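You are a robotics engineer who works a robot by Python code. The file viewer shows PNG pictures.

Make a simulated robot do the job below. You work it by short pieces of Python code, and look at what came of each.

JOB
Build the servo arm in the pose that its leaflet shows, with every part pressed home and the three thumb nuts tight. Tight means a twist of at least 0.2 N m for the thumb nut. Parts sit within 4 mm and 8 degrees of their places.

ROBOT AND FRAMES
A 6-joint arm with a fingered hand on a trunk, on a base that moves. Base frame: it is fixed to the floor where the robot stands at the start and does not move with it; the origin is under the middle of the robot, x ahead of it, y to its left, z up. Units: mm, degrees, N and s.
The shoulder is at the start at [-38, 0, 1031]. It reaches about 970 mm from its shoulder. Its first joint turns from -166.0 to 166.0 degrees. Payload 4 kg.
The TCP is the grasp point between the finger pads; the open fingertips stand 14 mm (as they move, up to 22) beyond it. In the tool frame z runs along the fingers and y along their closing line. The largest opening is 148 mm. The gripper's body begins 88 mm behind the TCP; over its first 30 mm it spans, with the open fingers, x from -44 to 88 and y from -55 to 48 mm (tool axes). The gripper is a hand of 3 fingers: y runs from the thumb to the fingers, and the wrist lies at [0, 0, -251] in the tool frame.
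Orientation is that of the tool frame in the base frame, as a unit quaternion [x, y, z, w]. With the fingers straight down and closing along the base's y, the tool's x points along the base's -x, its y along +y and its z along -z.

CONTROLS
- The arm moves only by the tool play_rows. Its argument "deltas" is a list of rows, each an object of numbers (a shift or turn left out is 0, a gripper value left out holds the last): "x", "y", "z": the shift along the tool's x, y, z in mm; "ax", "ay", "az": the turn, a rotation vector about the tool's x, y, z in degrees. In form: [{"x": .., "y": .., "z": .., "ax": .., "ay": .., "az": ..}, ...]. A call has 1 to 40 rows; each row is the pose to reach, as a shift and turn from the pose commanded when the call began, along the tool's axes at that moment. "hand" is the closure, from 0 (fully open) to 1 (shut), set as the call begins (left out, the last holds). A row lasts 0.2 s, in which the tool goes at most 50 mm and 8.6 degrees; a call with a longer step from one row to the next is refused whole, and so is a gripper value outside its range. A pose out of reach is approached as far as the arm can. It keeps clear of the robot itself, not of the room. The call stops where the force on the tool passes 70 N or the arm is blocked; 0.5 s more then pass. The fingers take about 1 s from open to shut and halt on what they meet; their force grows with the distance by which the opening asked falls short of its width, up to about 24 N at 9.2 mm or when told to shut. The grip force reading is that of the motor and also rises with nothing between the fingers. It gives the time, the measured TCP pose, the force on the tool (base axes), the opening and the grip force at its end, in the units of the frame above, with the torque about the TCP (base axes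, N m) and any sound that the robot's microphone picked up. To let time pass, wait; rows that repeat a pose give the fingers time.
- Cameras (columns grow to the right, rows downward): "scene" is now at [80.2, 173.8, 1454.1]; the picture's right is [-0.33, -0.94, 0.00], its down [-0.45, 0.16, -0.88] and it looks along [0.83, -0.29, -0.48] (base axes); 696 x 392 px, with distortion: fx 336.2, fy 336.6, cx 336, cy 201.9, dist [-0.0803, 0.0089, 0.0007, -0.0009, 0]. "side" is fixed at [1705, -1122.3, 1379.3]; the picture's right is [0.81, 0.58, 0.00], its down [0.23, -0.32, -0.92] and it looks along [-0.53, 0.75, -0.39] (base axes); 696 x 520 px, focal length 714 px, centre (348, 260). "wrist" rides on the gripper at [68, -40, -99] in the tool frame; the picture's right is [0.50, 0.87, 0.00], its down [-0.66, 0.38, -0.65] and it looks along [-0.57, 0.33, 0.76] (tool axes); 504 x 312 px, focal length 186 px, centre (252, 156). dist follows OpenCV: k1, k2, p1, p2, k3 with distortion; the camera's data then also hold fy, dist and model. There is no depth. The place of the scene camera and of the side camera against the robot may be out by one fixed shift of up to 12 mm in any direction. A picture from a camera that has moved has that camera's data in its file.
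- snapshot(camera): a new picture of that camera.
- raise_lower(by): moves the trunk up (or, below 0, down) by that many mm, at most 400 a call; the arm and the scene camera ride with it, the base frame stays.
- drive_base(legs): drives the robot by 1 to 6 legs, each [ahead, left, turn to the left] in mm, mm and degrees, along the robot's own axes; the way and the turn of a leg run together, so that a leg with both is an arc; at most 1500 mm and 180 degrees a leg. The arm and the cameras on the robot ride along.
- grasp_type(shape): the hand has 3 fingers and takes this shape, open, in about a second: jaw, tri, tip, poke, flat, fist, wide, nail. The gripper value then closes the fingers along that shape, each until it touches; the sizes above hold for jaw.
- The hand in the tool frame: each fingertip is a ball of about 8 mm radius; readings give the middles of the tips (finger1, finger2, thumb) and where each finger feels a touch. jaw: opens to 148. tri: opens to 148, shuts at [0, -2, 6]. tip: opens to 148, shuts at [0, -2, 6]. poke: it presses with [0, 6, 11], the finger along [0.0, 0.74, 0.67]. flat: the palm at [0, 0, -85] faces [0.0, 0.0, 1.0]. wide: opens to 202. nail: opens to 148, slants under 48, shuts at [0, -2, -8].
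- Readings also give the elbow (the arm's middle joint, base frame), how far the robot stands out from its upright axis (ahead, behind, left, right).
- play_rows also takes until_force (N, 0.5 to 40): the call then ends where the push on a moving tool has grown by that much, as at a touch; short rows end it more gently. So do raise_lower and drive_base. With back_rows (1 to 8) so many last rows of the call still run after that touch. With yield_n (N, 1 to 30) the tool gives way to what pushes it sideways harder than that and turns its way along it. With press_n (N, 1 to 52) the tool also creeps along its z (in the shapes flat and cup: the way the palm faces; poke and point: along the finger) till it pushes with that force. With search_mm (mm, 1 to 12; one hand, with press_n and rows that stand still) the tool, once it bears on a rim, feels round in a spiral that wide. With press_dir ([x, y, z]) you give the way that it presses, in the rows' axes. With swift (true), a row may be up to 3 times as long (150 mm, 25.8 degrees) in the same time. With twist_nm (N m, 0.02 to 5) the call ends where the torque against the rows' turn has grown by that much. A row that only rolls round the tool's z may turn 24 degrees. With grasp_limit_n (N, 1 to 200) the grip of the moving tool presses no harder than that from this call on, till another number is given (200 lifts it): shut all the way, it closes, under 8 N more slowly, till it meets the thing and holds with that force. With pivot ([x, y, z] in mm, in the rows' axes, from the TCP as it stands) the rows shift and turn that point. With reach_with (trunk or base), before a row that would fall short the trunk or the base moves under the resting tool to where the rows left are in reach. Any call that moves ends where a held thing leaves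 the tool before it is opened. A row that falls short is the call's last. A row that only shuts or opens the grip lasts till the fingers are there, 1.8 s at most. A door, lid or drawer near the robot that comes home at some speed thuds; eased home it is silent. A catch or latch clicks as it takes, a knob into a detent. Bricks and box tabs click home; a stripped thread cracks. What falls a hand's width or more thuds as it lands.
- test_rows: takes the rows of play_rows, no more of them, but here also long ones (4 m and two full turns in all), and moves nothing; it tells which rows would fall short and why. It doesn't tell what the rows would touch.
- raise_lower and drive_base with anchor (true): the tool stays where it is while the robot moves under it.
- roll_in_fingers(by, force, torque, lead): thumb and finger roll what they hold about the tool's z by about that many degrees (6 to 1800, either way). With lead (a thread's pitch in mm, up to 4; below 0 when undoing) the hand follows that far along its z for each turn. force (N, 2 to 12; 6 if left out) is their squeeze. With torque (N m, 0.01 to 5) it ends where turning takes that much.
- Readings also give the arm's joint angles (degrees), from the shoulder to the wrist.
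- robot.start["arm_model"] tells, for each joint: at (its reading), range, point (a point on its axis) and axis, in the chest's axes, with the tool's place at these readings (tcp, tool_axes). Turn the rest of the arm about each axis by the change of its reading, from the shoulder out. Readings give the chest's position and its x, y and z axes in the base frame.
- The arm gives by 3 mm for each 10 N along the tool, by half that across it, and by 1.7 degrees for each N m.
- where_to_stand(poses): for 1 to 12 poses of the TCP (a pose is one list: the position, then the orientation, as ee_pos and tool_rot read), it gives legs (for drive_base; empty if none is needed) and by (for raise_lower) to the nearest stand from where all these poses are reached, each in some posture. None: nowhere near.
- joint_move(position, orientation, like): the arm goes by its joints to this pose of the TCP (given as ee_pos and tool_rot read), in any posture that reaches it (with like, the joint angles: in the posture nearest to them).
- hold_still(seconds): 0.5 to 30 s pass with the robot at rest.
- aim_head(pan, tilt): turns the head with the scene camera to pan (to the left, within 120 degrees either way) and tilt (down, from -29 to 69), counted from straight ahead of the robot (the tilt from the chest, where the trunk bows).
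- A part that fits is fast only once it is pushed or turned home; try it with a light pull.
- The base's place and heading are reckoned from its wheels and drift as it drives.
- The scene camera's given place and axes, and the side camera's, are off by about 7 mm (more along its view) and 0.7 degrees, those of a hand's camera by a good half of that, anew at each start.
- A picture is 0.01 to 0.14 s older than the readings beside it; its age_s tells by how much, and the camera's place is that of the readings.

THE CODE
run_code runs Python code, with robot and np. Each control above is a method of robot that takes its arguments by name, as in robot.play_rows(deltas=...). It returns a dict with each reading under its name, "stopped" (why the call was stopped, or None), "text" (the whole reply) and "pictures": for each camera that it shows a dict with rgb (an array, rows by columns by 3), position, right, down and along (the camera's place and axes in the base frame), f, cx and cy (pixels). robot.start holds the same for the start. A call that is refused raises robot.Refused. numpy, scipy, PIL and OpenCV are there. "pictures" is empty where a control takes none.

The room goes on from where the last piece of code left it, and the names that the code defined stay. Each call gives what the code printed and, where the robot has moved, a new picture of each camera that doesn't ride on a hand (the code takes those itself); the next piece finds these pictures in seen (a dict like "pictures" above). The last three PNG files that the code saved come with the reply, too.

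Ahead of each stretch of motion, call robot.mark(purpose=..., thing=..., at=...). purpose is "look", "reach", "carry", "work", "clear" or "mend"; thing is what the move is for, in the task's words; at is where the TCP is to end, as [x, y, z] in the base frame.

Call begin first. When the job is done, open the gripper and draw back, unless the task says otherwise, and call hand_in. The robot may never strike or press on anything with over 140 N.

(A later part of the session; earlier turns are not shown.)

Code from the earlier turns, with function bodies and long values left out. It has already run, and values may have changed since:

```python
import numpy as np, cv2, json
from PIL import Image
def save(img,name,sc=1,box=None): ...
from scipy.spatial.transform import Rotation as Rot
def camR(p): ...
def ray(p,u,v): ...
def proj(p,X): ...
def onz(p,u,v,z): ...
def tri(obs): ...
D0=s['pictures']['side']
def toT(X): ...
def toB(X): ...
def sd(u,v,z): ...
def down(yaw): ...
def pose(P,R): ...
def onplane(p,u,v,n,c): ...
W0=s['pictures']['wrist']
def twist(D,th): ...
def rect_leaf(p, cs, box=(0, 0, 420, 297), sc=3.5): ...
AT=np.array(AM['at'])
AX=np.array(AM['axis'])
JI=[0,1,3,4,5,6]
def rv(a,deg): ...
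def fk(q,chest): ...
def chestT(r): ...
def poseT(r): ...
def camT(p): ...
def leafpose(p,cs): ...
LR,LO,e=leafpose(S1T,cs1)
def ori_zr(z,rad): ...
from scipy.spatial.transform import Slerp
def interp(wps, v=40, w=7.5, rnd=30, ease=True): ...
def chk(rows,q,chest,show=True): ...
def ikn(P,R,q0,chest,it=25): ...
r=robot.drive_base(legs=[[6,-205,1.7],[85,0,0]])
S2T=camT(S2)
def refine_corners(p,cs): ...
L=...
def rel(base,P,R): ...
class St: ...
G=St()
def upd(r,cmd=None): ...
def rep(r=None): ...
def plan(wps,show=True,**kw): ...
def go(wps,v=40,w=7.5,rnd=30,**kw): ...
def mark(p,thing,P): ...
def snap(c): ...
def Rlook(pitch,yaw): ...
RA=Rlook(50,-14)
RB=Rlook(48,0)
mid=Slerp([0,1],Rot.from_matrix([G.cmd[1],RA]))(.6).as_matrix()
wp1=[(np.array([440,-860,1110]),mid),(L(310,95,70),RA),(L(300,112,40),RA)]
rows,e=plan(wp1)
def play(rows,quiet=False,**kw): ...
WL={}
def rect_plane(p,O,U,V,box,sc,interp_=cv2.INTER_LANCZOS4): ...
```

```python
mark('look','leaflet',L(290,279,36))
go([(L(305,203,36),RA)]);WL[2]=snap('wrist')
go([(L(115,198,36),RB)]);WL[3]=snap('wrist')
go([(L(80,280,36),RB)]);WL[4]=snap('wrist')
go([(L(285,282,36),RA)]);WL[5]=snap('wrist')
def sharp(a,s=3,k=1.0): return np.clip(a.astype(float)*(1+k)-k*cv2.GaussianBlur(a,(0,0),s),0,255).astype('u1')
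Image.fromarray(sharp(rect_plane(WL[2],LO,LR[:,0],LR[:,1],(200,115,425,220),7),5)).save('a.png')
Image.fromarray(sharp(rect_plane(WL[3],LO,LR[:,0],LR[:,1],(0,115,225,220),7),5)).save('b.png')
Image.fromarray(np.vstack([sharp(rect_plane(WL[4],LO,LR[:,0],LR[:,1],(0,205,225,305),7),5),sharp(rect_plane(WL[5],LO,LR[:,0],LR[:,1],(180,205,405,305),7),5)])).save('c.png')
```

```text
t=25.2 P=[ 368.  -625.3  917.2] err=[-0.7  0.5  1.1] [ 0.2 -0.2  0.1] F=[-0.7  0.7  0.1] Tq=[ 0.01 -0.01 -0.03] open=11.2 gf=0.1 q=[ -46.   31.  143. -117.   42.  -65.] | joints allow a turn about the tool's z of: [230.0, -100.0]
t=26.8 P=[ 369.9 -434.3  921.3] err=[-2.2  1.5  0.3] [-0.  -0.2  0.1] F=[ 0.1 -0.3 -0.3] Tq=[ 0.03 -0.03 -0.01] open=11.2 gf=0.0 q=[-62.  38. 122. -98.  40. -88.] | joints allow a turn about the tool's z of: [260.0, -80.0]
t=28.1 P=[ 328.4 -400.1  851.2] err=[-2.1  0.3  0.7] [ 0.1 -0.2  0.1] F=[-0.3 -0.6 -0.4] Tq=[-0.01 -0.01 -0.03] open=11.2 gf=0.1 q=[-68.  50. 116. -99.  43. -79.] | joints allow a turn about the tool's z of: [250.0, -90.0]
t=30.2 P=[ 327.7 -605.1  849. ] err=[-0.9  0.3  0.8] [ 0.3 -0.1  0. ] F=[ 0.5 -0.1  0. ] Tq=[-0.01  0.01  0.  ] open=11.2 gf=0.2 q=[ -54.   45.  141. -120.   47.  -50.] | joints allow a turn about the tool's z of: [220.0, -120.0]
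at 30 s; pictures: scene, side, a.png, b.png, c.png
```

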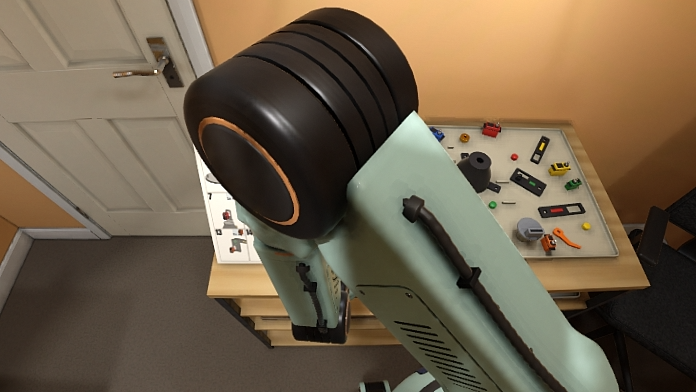

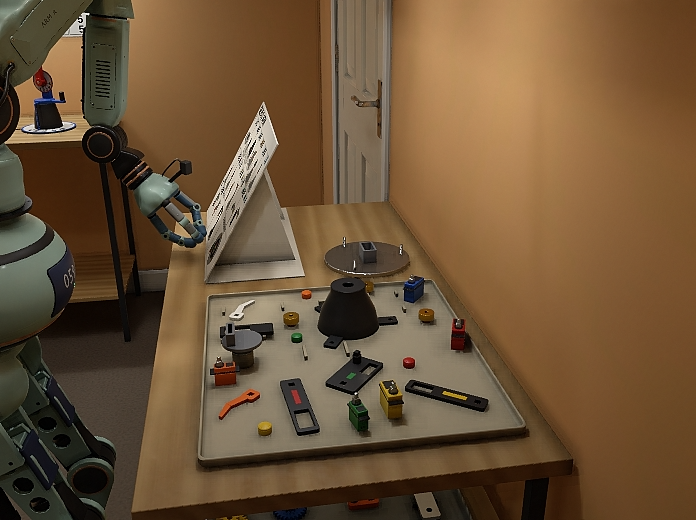

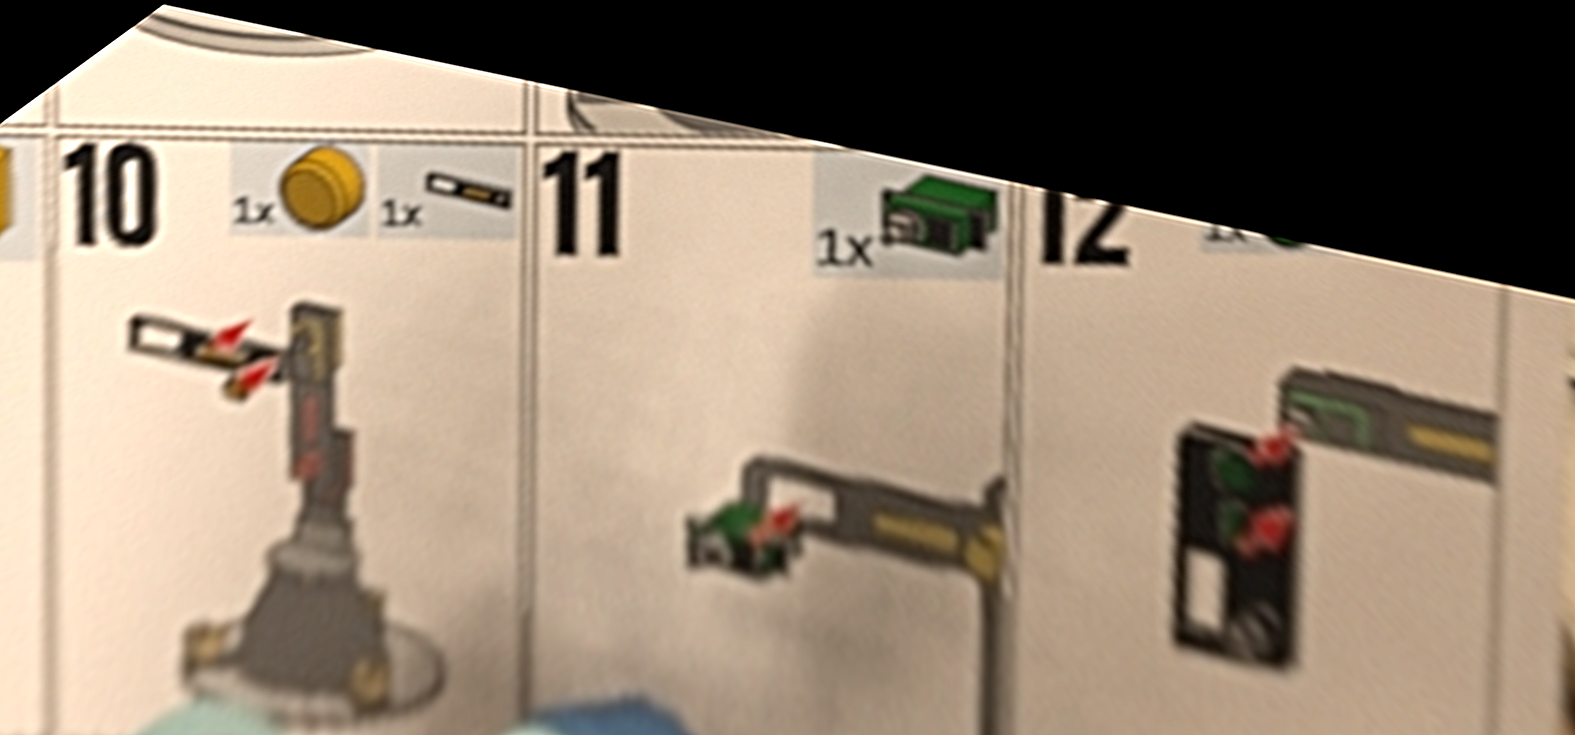

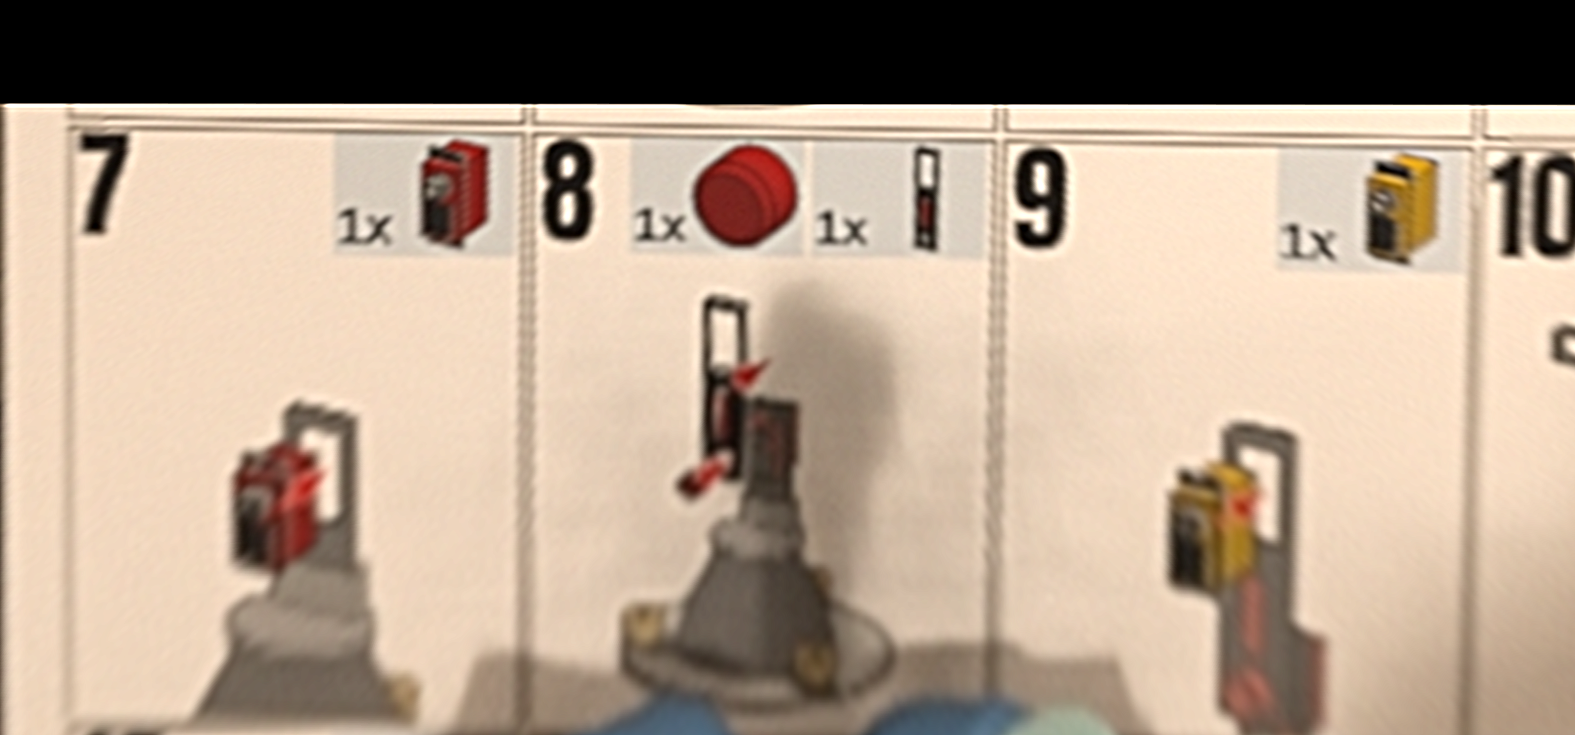

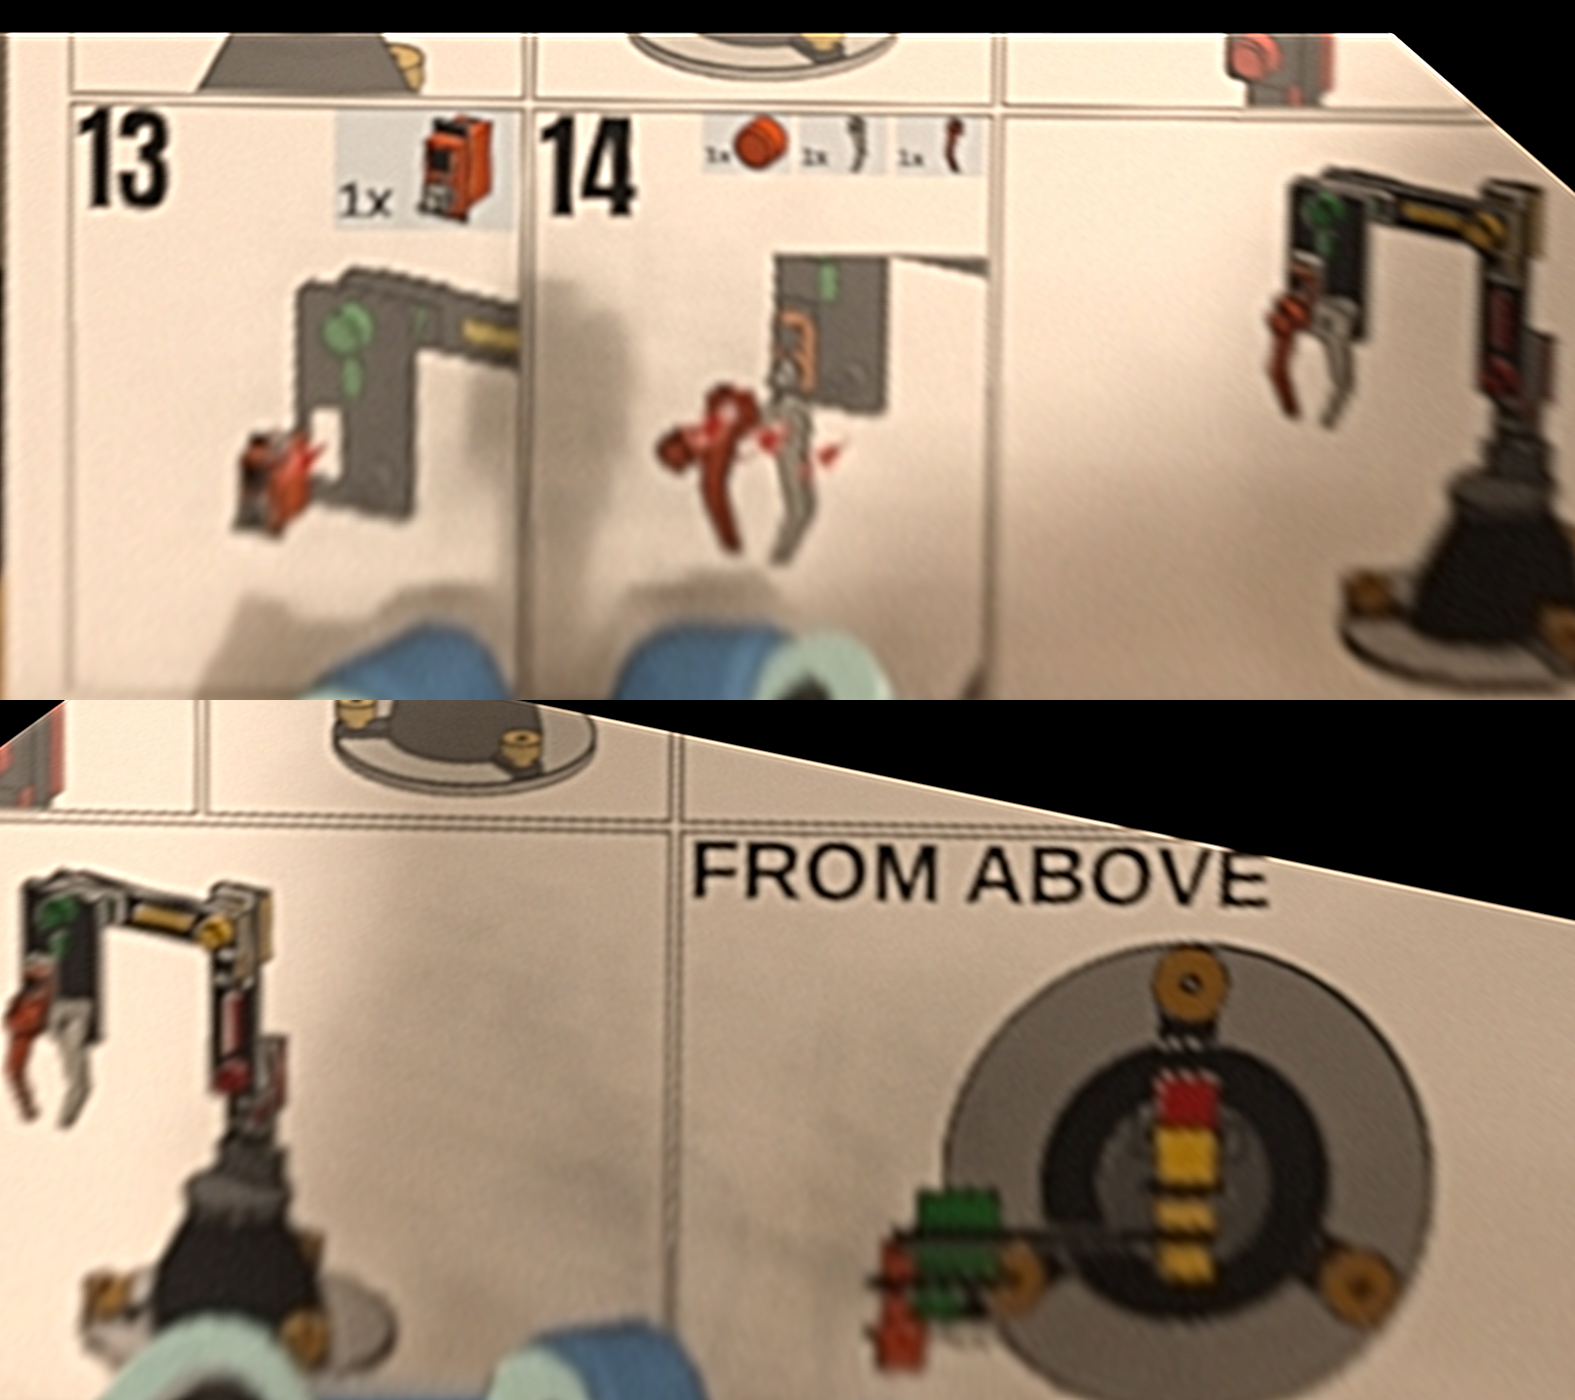

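```python
D0T=camT(D0)
from PIL import ImageDraw
def crop(p,c,half,sc,segs=None,pts=None,grid=True,gam=1.0,sh=0):
    # c: pixel centre or 3D point
    if len(c)==3: c=proj(p,c)[0]
    hx,hy=(half,half) if np.isscalar(half) else half
    u0,v0=int(round(c[0]-hx)),int(round(c[1]-hy));W,H=int(2*hx*sc),int(2*hy*sc)
    M=np.array([[1/sc,0,u0],[0,1/sc,v0]],float)
    img=p['rgb']
    if sh: img=sharp(img,1.2,sh)
    a=cv2.warpAffine(img,M,(W,H),flags=cv2.INTER_CUBIC|cv2.WARP_INVERSE_MAP)
    if gam!=1: a=(255*(a/255.)**gam).astype('u1')
    im=Image.fromarray(a);d=ImageDraw.Draw(im)
    if grid:
        st=10 if sc>=5 else 20
        for u in range((u0//st+1)*st,int(u0+2*hx),st): d.line([((u-u0)*sc,0),((u-u0)*sc,6)],fill=(0,255,255));d.text(((u-u0)*sc+2,6),str(u),fill=(0,255,255))
        for v in range((v0//st+1)*st,int(v0+2*hy),st): d.line([(0,(v-v0)*sc),(6,(v-v0)*sc)],fill=(0,255,255));d.text((8,(v-v0)*sc-5),str(v),fill=(0,255,255))
    for sg in (segs or []):
        col=(0,255,0)
        if isinstance(sg,tuple): sg,col=sg
        uv=(proj(p,sg)-[u0,v0])*sc;d.line([tuple(x) for x in uv],fill=col,width=1)
    for x in (pts if pts is not None else []):
        u,v=(proj(p,x)[0]-[u0,v0])*sc;d.line([(u-4,v),(u+4,v)],fill=(255,0,255));d.line([(u,v-4),(u,v+4)],fill=(255,0,255))
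    print('crop origin',u0,v0,'sc',sc)
    return np.array(im)
def out(ims,name='a.png',cols=None):
    if isinstance(ims,np.ndarray): ims=[ims]
    cols=cols or len(ims);rows=[]
    for i in range(0,len(ims),cols):
        rr=ims[i:i+cols];h=max(a.shape[0] for a in rr);rows.append(np.hstack([np.pad(a,((0,h-a.shape[0]),(0,4),(0,0))) for a in rr]))
    w=max(a.shape[1] for a in rows);Image.fromarray(np.vstack([np.pad(a,((0,4),(0,w-a.shape[1]),(0,0))) for a in rows])).save(name)
out([crop(D0T,[721,-861,830],24,12,gam=.75),crop(D0T,[744,-1051,830],24,12,gam=.75),crop(D0T,[599,-1206,830],24,12,gam=.75),crop(D0T,[549,-1229,828],24,12,gam=.75),crop(D0T,[377,-1096,828],24,12,gam=.75),crop(D0T,[404,-1042,850],24,12,gam=.75)],'a.png',3)
# top view of the tray from the head camera
Image.fromarray(rect_plane(S2T,np.array([800,-780,813.]),np.array([0,-1,0.]),np.array([-1,0,0.]),(0,0,520,480),2.8)).save('b.png')
```

```text
crop origin 390 263 sc 12
crop origin 435 312 sc 12
crop origin 367 376 sc 12
crop origin 334 390 sc 12
crop origin 200 349 sc 12
crop origin 217 316 sc 12
at 30 s; pictures: a.png, b.png
```

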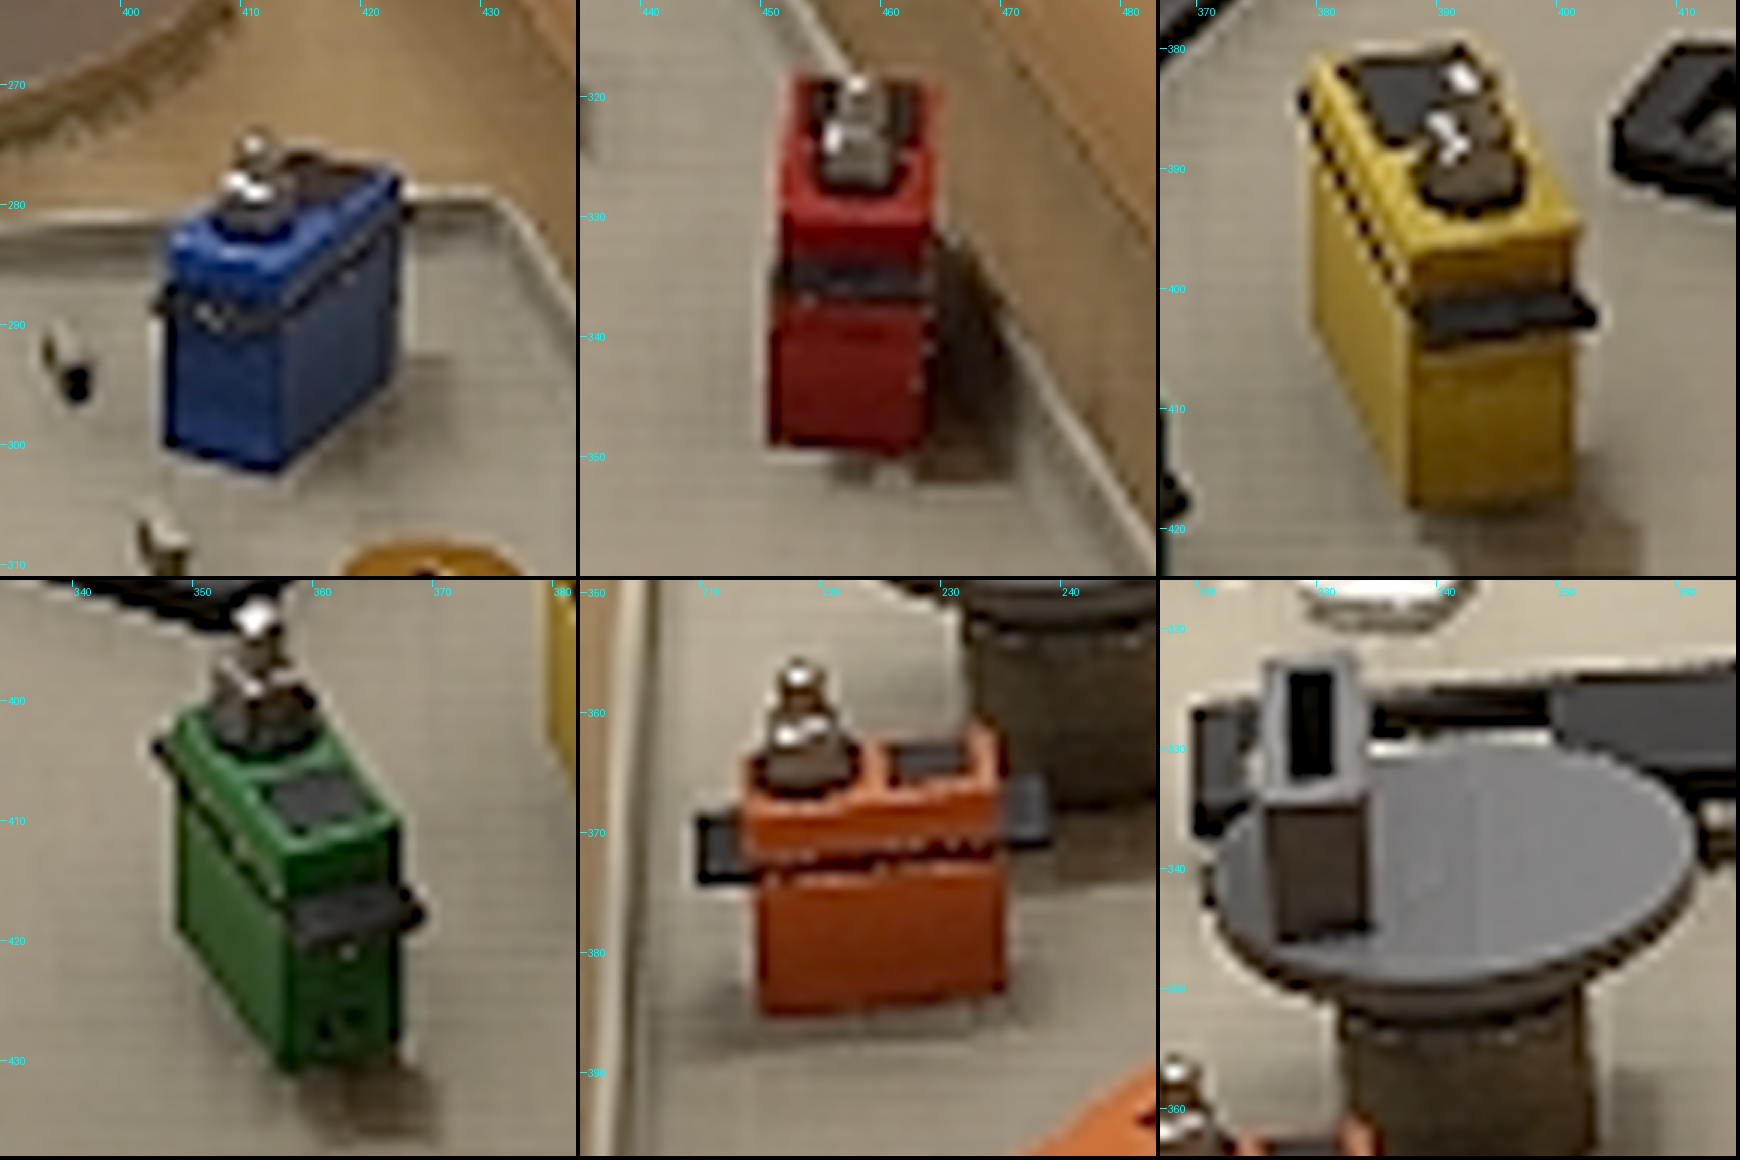

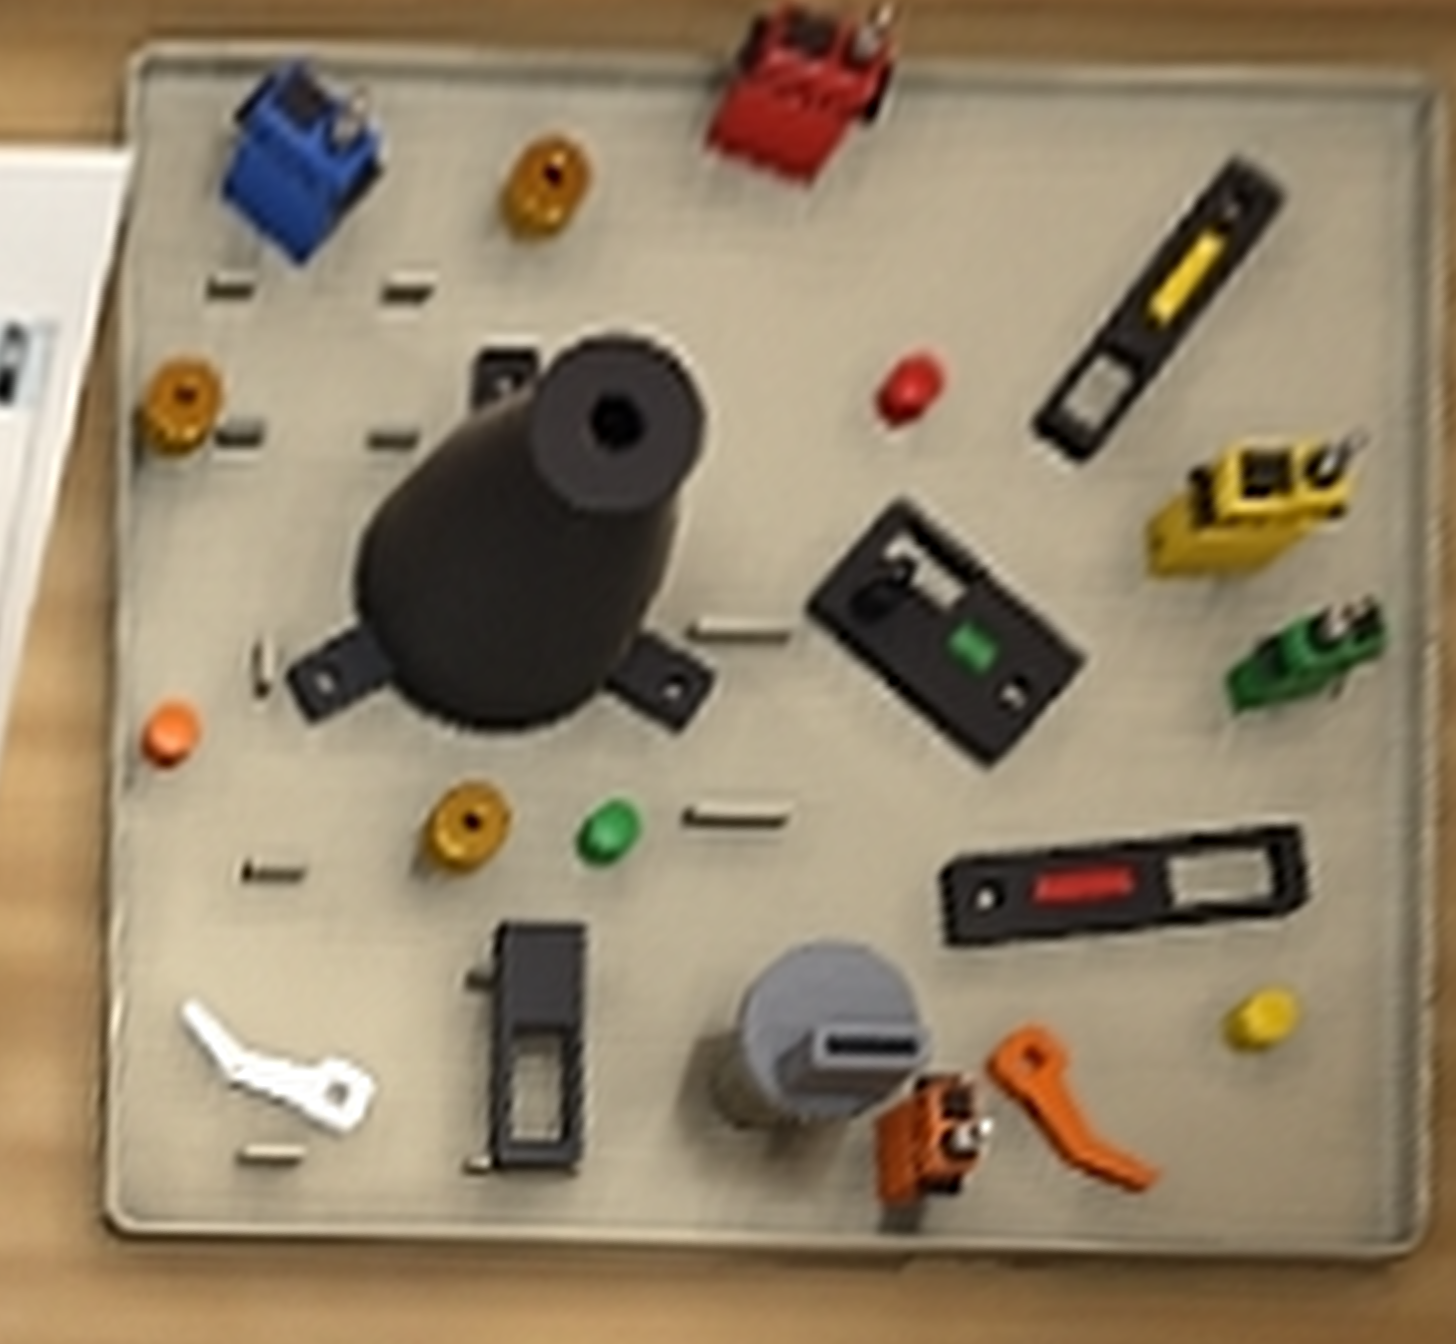

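```python
def cam_in_tool(p,P,R):
    q=dict(p);q['position']=R.T@(p['position']-P)
    for k in('right','down','along'):q[k]=R.T@p[k]
    return q
WT=cam_in_tool(WL[5],G.P,G.R);print({k:WT[k] for k in('position','right','down','along')},WT['f'])
def fplane(az,u,v,off):
    a=np.radians(az);e=np.array([np.cos(a),np.sin(a),0]);n=np.array([-np.sin(a),np.cos(a),0])
    if n@WT['position']<0:n=-n
    X=onplane(WT,u,v,n,off);return np.array([X@e,X[2]])
for nm,az,sc,pts in [('open thumb',-90,2,[(225,290),(240,192),(244,170)]),('open f1',30,2,[(795,294),(770,196),(768,172)]),('shut thumb',-90,3,[(518,457),(668,414),(700,405)]),('shut f1',30,3,[(996,463),(873,394),(818,408)])]:
    print(nm,[fplane(az,(u+.5)/sc-.5,(v+.5)/sc-.5,o) for (u,v),o in zip(pts,(10,8,0))])
tp=lambda r_: np.array([[.866*r_,.5*r_,6],[-.866*r_,.5*r_,6],[0,-r_,6]])
def ball(c,r_,cam):
    d=c-cam['position'];d=d/np.linalg.norm(d);a=np.cross(d,[.3,.2,1]);a/=np.linalg.norm(a);b=np.cross(d,a);t=np.linspace(0,2*np.pi,33)[:,None]
    return c+r_*(np.cos(t)*a+np.sin(t)*b)
W0t=dict(WT,rgb=W0['rgb'])
out([crop(WT,(252,160),(110,60),6,[ball(c,8,WT) for c in tp(13.6)]),crop(W0t,(252,150),(200,90),3.3,[ball(c,8,WT) for c in tp(82)])],'a.png',1)
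out(crop(camT(seen['side']),(150,190),(80,75),6),'b.png')
```

```text
{'position': array([  67.74,  -40.2 , -101.12]), 'right': array([ 0.5 ,  0.87, -0.  ]), 'down': array([-0.66,  0.38, -0.65]), 'along': array([-0.57,  0.33,  0.76])} 185.9
open thumb [array([ 62.24, -50.11]), array([ 74.62, -19.48]), array([83.14,  1.54])]
open f1 [array([ 62.01, -51.31]), array([ 73.25, -20.33]), array([82.44,  0.7 ])]
shut thumb [array([ 43.96, -43.04]), array([ 24.37, -16.78]), array([15.51,  2.74])]
shut f1 [array([ 42.32, -43.48]), array([ 28.75, -13.55]), array([14.97,  1.89])]
crop origin 142 100 sc 6
crop origin 52 60 sc 3.3
crop origin 70 115 sc 6
at 30 s; pictures: a.png, b.png
```

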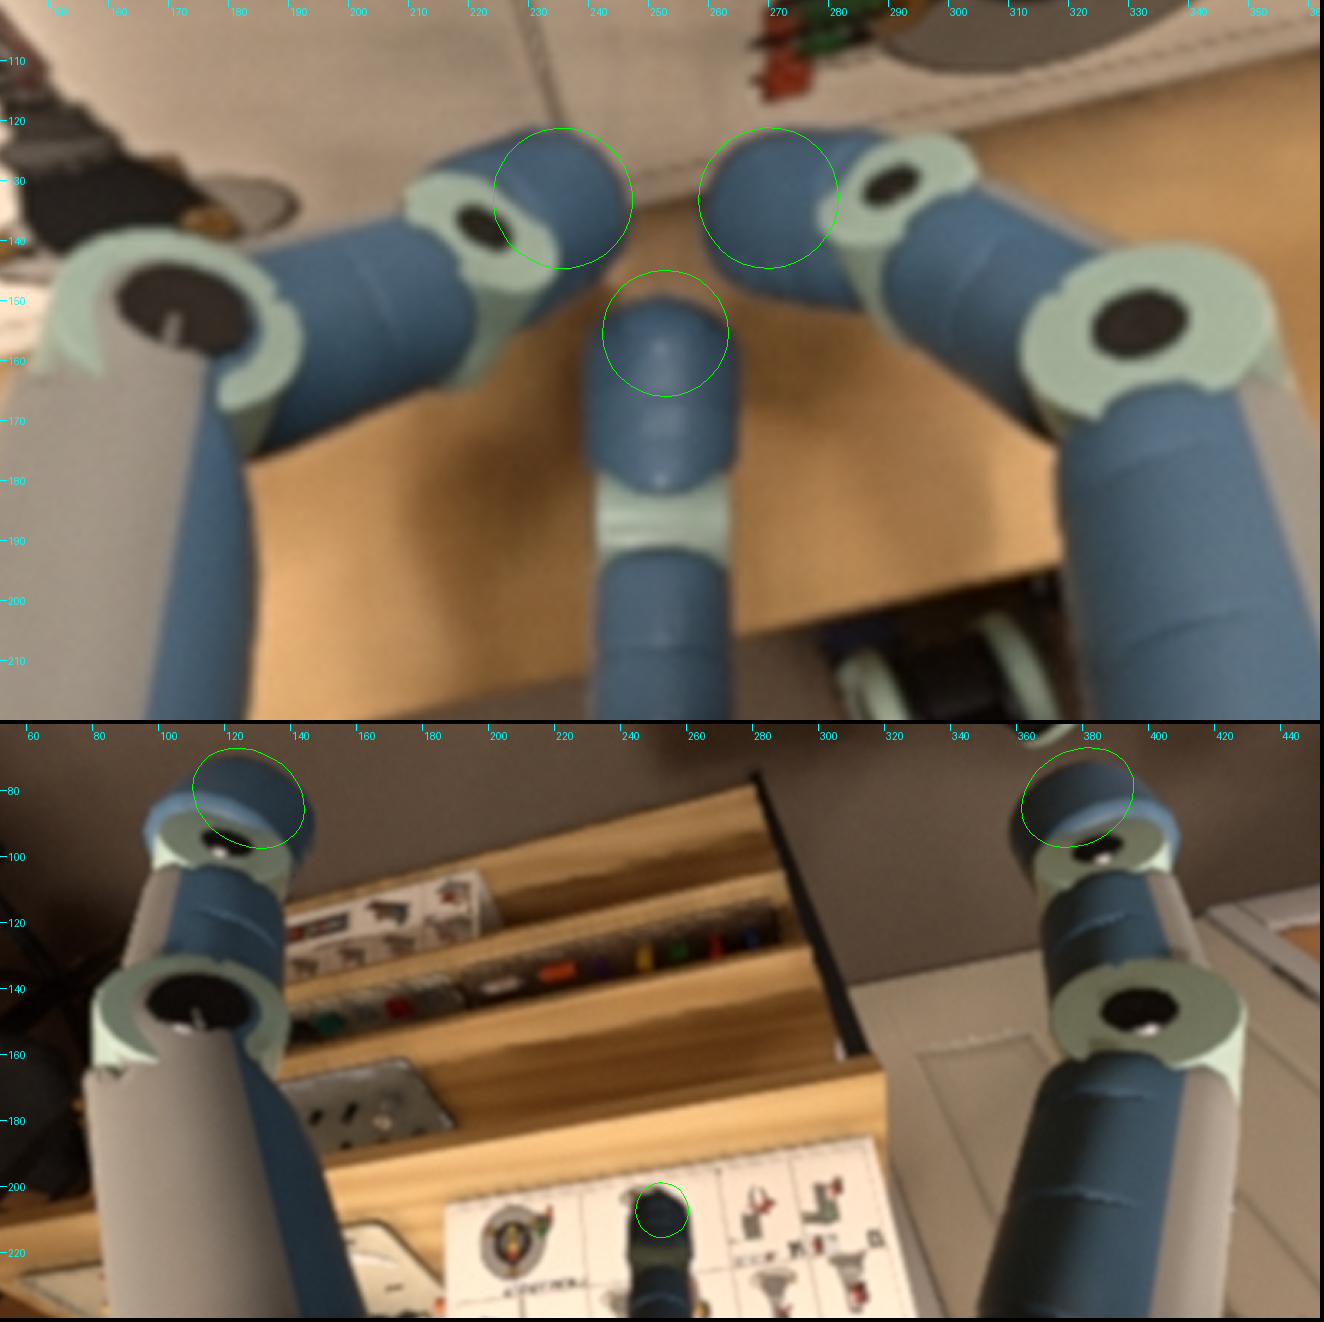

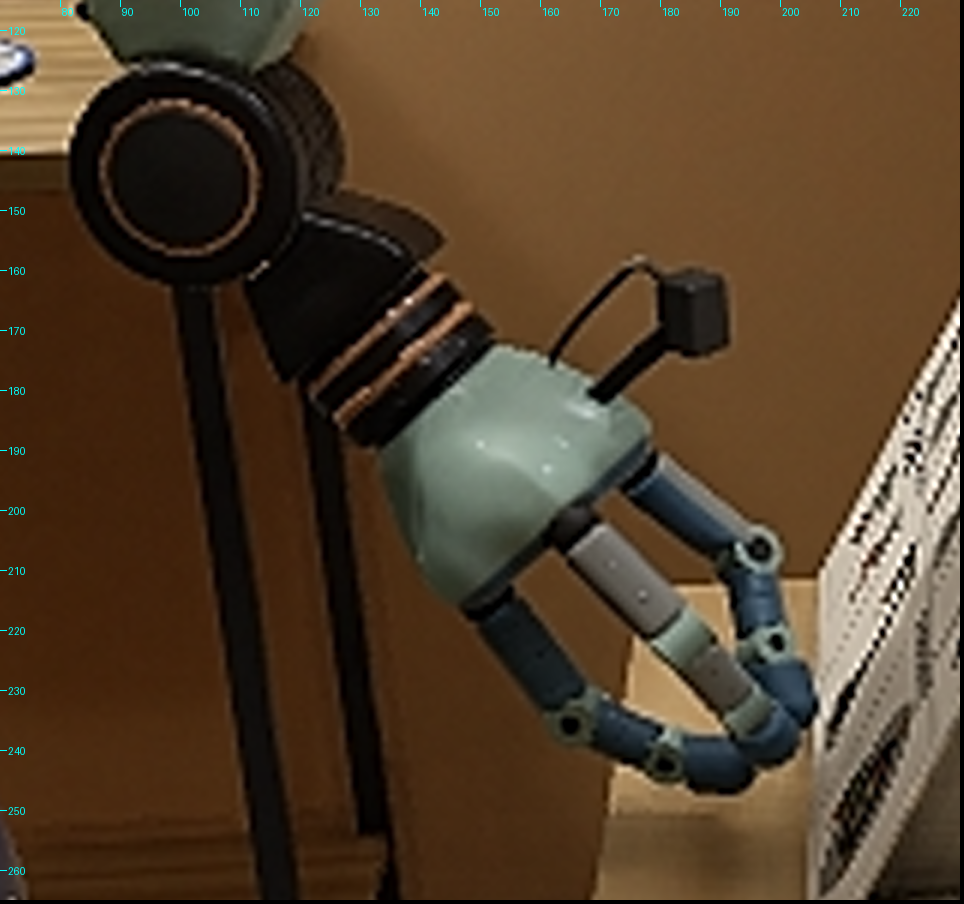

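```python
def snap(c):
    r=robot.snapshot(camera=c)
    if 'ee_pos' in r:
        G.P,G.R=poseT(r);G.q=np.array(r['joint angles']);G.rs=r
    p=camT(r['pictures'][c]);p['P']=G.P.copy();p['R']=G.R.copy();p['tips']=np.array(r.get('fingertips',G.r['fingertips']))
    return p
def ori(yaw,tilt=0,tdir=180):
    a=np.radians(tdir);return rv([-np.sin(a),np.cos(a),0],tilt)@down(yaw) if tilt else down(yaw)
def hand_spheres(r_):
    rs=[r_]*3 if np.isscalar(r_) else r_;S=[]
    for az,rr in zip((30,150,-90),rs):
        e=np.array([np.cos(np.radians(az)),np.sin(np.radians(az)),0]);z=np.array([0,0,1.])
        k=np.interp(rr,[8,14,30,55,82],[41,44,53,61,63]);d=np.interp(rr,[8,14,30,55,82],[22,27,41,60,74])
        J=[38*e-90*z,k*e-45*z,d*e-16*z,rr*e+6*z];rad=[10,11,9.5,8]
        for i in range(3):
            for t in (0,.33,.67): S.append(np.r_[J[i]*(1-t)+J[i+1]*t,rad[i]*(1-t)+rad[i+1]*t])
        S.append(np.r_[J[3],8]);S.append(np.r_[34*e-102*z,18])
    S+=[[0,0,-120,38],[0,0,-150,33],[0,0,-175,34],[0,0,-205,42],[70,-41,-108,20],[68,-40,-128,8]]
    return np.array(S,float)
def arm_spheres(q,ch):
    pts=fk(q,ch)[2];S=[]
    qq=np.array(q,float)
    # wrist housing across joint 5, forearm, elbow, upper arm
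    R5=np.eye(3)
    for i in (0,1,3,4):R5=R5@rv(AX[i],qq[i]-AT[i])
    a5=ch[0]@R5@AX[5]
    for t in (-22,0,22):S.append(np.r_[pts[4]+t*a5,42])
    for t in np.linspace(0,.8,6):S.append(np.r_[pts[3]*(1-t)+pts[4]*t,46])
    S.append(np.r_[(pts[2]+pts[3])/2,60]);S.append(np.r_[pts[2],75])
    for t in np.linspace(.2,.8,4):S.append(np.r_[pts[1]*(1-t)+pts[2]*t,60])
    return np.array(S)
def dbox(X,c,R,h):
    d=np.abs((X-c)@R)-h;return np.linalg.norm(np.maximum(d,0),axis=1)+np.minimum(d.max(1),0)
def dcyl(X,c,r0,z0,z1):
    d=np.stack([np.linalg.norm(X[:,:2]-c[:2],axis=1)-r0,np.abs(X[:,2]-(z0+z1)/2)-(z1-z0)/2],1);return np.linalg.norm(np.maximum(d,0),axis=1)+np.minimum(d.max(1),0)
E=St();E.wall=802;E.zt=812;E.LO=LO-LR[:,2]*3
OBS={}
OBS['wall']=lambda X:E.wall-X[:,0]
OBS['table']=lambda X:dbox(X,np.array([538,-825,E.zt-100]),np.eye(3),np.array([264,522,100]))
OBS['leaflet']=lambda X:np.minimum(dbox(X,E.LO+LR@[210,148.5,2],LR,np.array([210,148.5,2])),dbox(X,E.LO+np.array([-35,-210,-190]),np.eye(3),np.array([35,200,80])))
OBS['cone']=lambda X:np.minimum(dcyl(X,np.array([588,-960]),52,812,850),dcyl(X,np.array([588,-960]),40,812,895))
OBS['turntable']=lambda X:dcyl(X,np.array([408,-1050]),32,812,885)
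def clear(rows,r_=30,skip=(),extra=None,show=True):
    o=chk(rows,G.q,G.ch,show);H=hand_spheres(r_);best={}
    if extra is not None:H=np.vstack([H,extra])
    for i,((P,R),(q,e)) in enumerate(zip(rows,o)):
        S=np.vstack([np.c_[H[:,:3]@R.T+P,H[:,3]],arm_spheres(q,G.ch)])
        for n,f in OBS.items():
            if n in skip: continue
            d=f(S[:,:3])-S[:,3];j=d.argmin()
            if n not in best or d[j]<best[n][0]:best[n]=(round(float(d[j]),1),i,int(j) if j<len(H) else 'arm%d'%(j-len(H)))
    if show:print({k:v for k,v in best.items() if v[0]<60})
    return best
def slerp(Ra,Rb,t): return Slerp([0,1],Rot.from_matrix([Ra,Rb]))(t).as_matrix()
Rb=ori(137,7,175)
wp=[(np.array([305,-670,930.]),slerp(G.cmd[1],Rb,.12)),(np.array([400,-850,1000.]),slerp(G.cmd[1],Rb,.6)),(np.array([590,-880,965.]),Rb)]
rows,e=plan(wp,False);clear(rows,34)
print(np.array([k[0][JI] for k in chk(rows,G.q,G.ch,False)]).round())
```

```text
n 15 maxerr 78.49 qmin [ -52.    9.   90. -119.   14. -149.] qmax [  7.  41. 147.   1.  46. -50.] end [   7.   37.   90.    1.   41. -146.] maxstep [ 9.  8. 10. 28.  6. 27.]
{'table': (18.4, 0, 20), 'leaflet': (19.8, 0, 31)}
[[ -52.   41.  144. -119.   46.  -50.]
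 [ -51.   34.  147. -118.   44.  -50.]
 [ -48.   26.  147. -115.   41.  -53.]
 [ -41.   20.  147. -114.   36.  -56.]
 [ -33.   16.  147. -113.   31.  -59.]
 [ -24.   12.  147. -109.   25.  -65.]
 [ -16.   10.  147. -100.   19.  -75.]
 [  -8.    9.  144.  -81.   15.  -95.]
 [  -2.    9.  140.  -53.   14. -122.]
 [   2.   12.  132.  -32.   17. -140.]
 [   3.   18.  124.  -19.   21. -147.]
 [   5.   23.  115.  -11.   26. -149.]
 [   6.   29.  105.   -5.   32. -149.]
 [   7.   35.   95.   -0.   38. -147.]
 [   7.   37.   90.    1.   41. -146.]]
at 30 s; pictures: none, as the robot has not moved
```

```python
wp=[(np.array([368,-635,935.]),slerp(G.cmd[1],Rb,.2)),(np.array([400,-790,985.]),slerp(G.cmd[1],Rb,.6)),(np.array([480,-860,975.]),slerp(G.cmd[1],Rb,.85)),(np.array([610,-885,955.]),Rb)]
rows,e=plan(wp,False);b=clear(rows,14)
if e<1.5 and min(v[0] for v in b.values())>12:
    mark('reach','blue servo',[725,-877,852])
    play(rows)
    WP={};WP['b0']=snap('wrist');print(G.P)
    out(crop(WP['b0'],(252,156),(252,156),3))
```

```text
n 15 maxerr 0.05 qmin [ -51.   12.   85. -117.   17. -148.] qmax [  8.  41. 142.   1.  44. -53.] end [   8.   41.   85.    1.   43. -146.] maxstep [ 7.  8. 10. 18.  6. 17.]
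{'table': (33.8, 0, 20), 'leaflet': (16.5, 0, 31), 'cone': (53.2, 14, 9)}
t=33.6 P=[ 608.7 -885.   955.6] err=[-1.3  0.   0.6] [ 0.3 -0.   0.1] F=[ 0.2 -0.1  0.3] Tq=[ 0.01 -0.01  0.02] open=11.2 gf=0.0 q=[   8.   41.   85.    2.   42. -147.] | joints allow a turn about the tool's z of: [320.0, -20.0]
[ 608.72 -884.96  955.6 ]
crop origin 0 0 sc 3
at 34 s; pictures: scene, side, a.png
```

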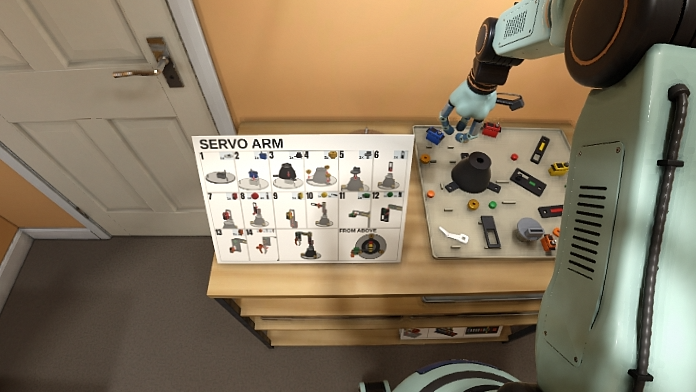

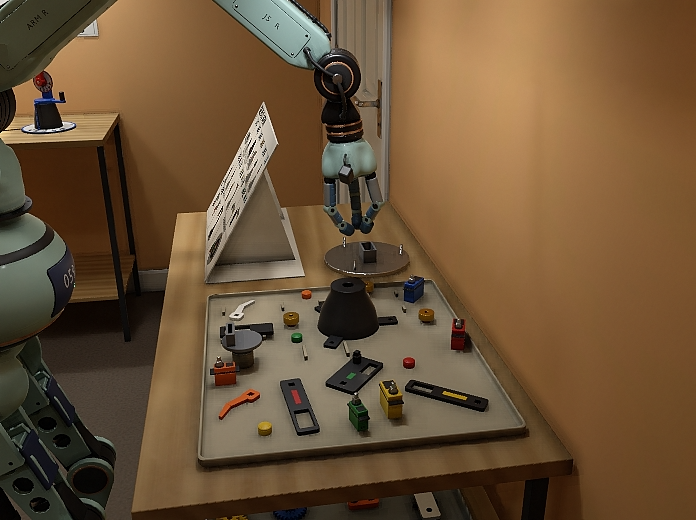

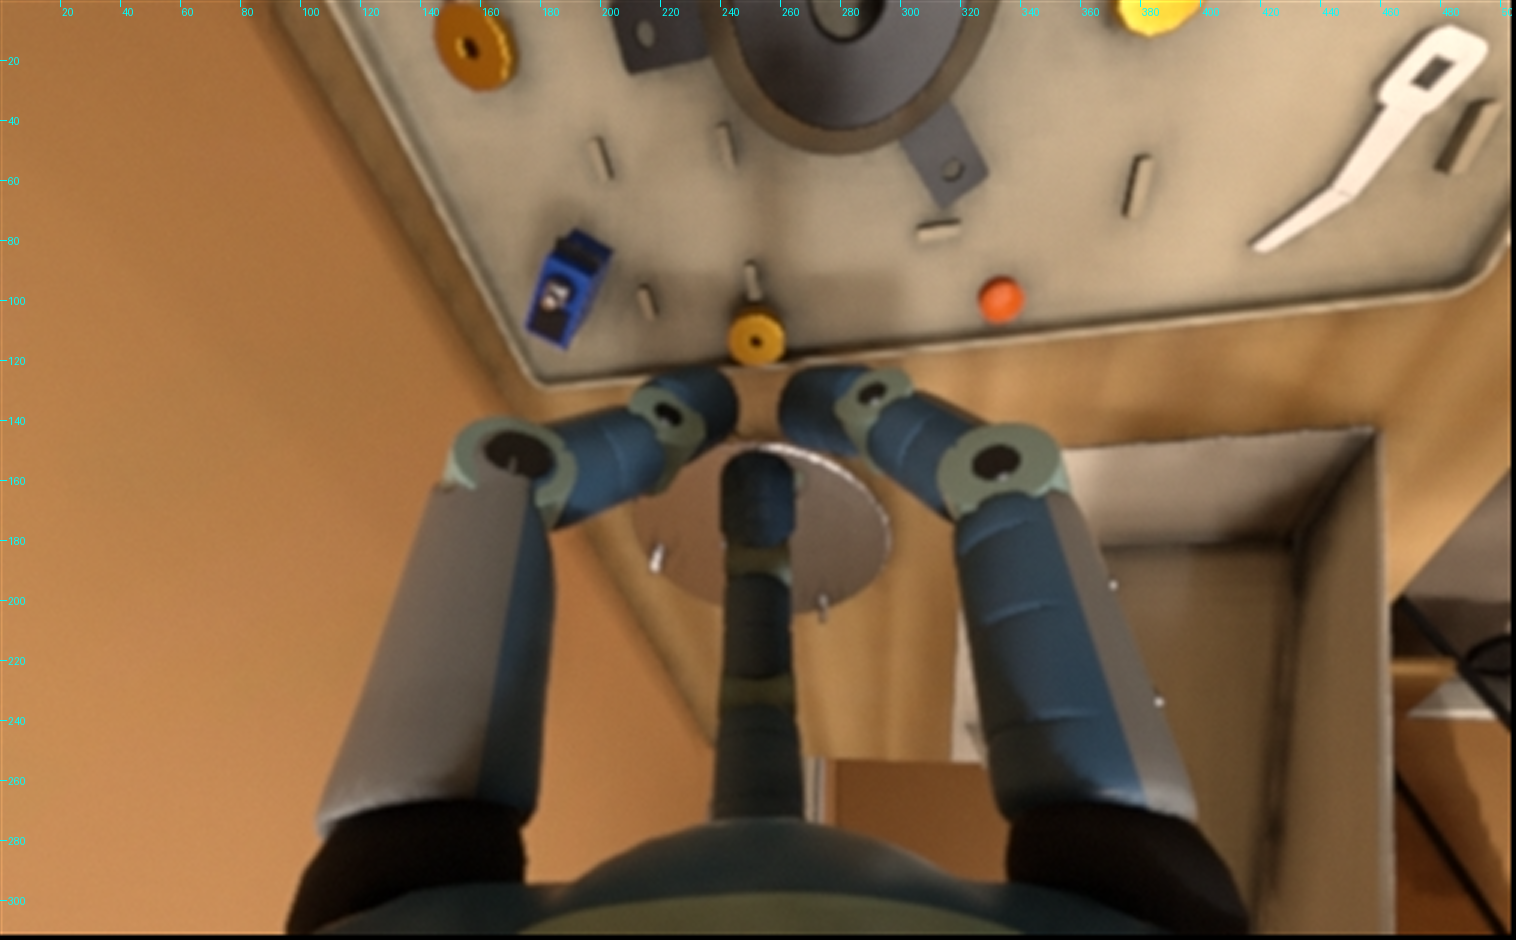

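```python
out([crop(WP['b0'],(240,60),(110,62),7,sh=.8),crop(WP['b0'],(400,60),(104,62),7,sh=.8)],'a.png',1)
out([crop(WL[1],(430,75),(74,75),6,sh=.8),crop(WL[2],(430,60),(74,60),6,sh=.8),crop(WL[5],(430,50),(74,50),6,sh=.8),crop(WP['b0'],(252,180),(60,40),7,sh=.8)],'b.png',2)
out([crop(D0T,(270,315),(70,45),11,gam=.8),crop(D0T,(385,300),(62,62),11,gam=.8)],'c.png',1)
```

```text
crop origin 130 -2 sc 7
crop origin 296 -2 sc 7
crop origin 356 0 sc 6
crop origin 356 0 sc 6
crop origin 356 0 sc 6
crop origin 192 140 sc 7
crop origin 200 270 sc 11
crop origin 323 238 sc 11
at 34 s; pictures: a.png, b.png
```

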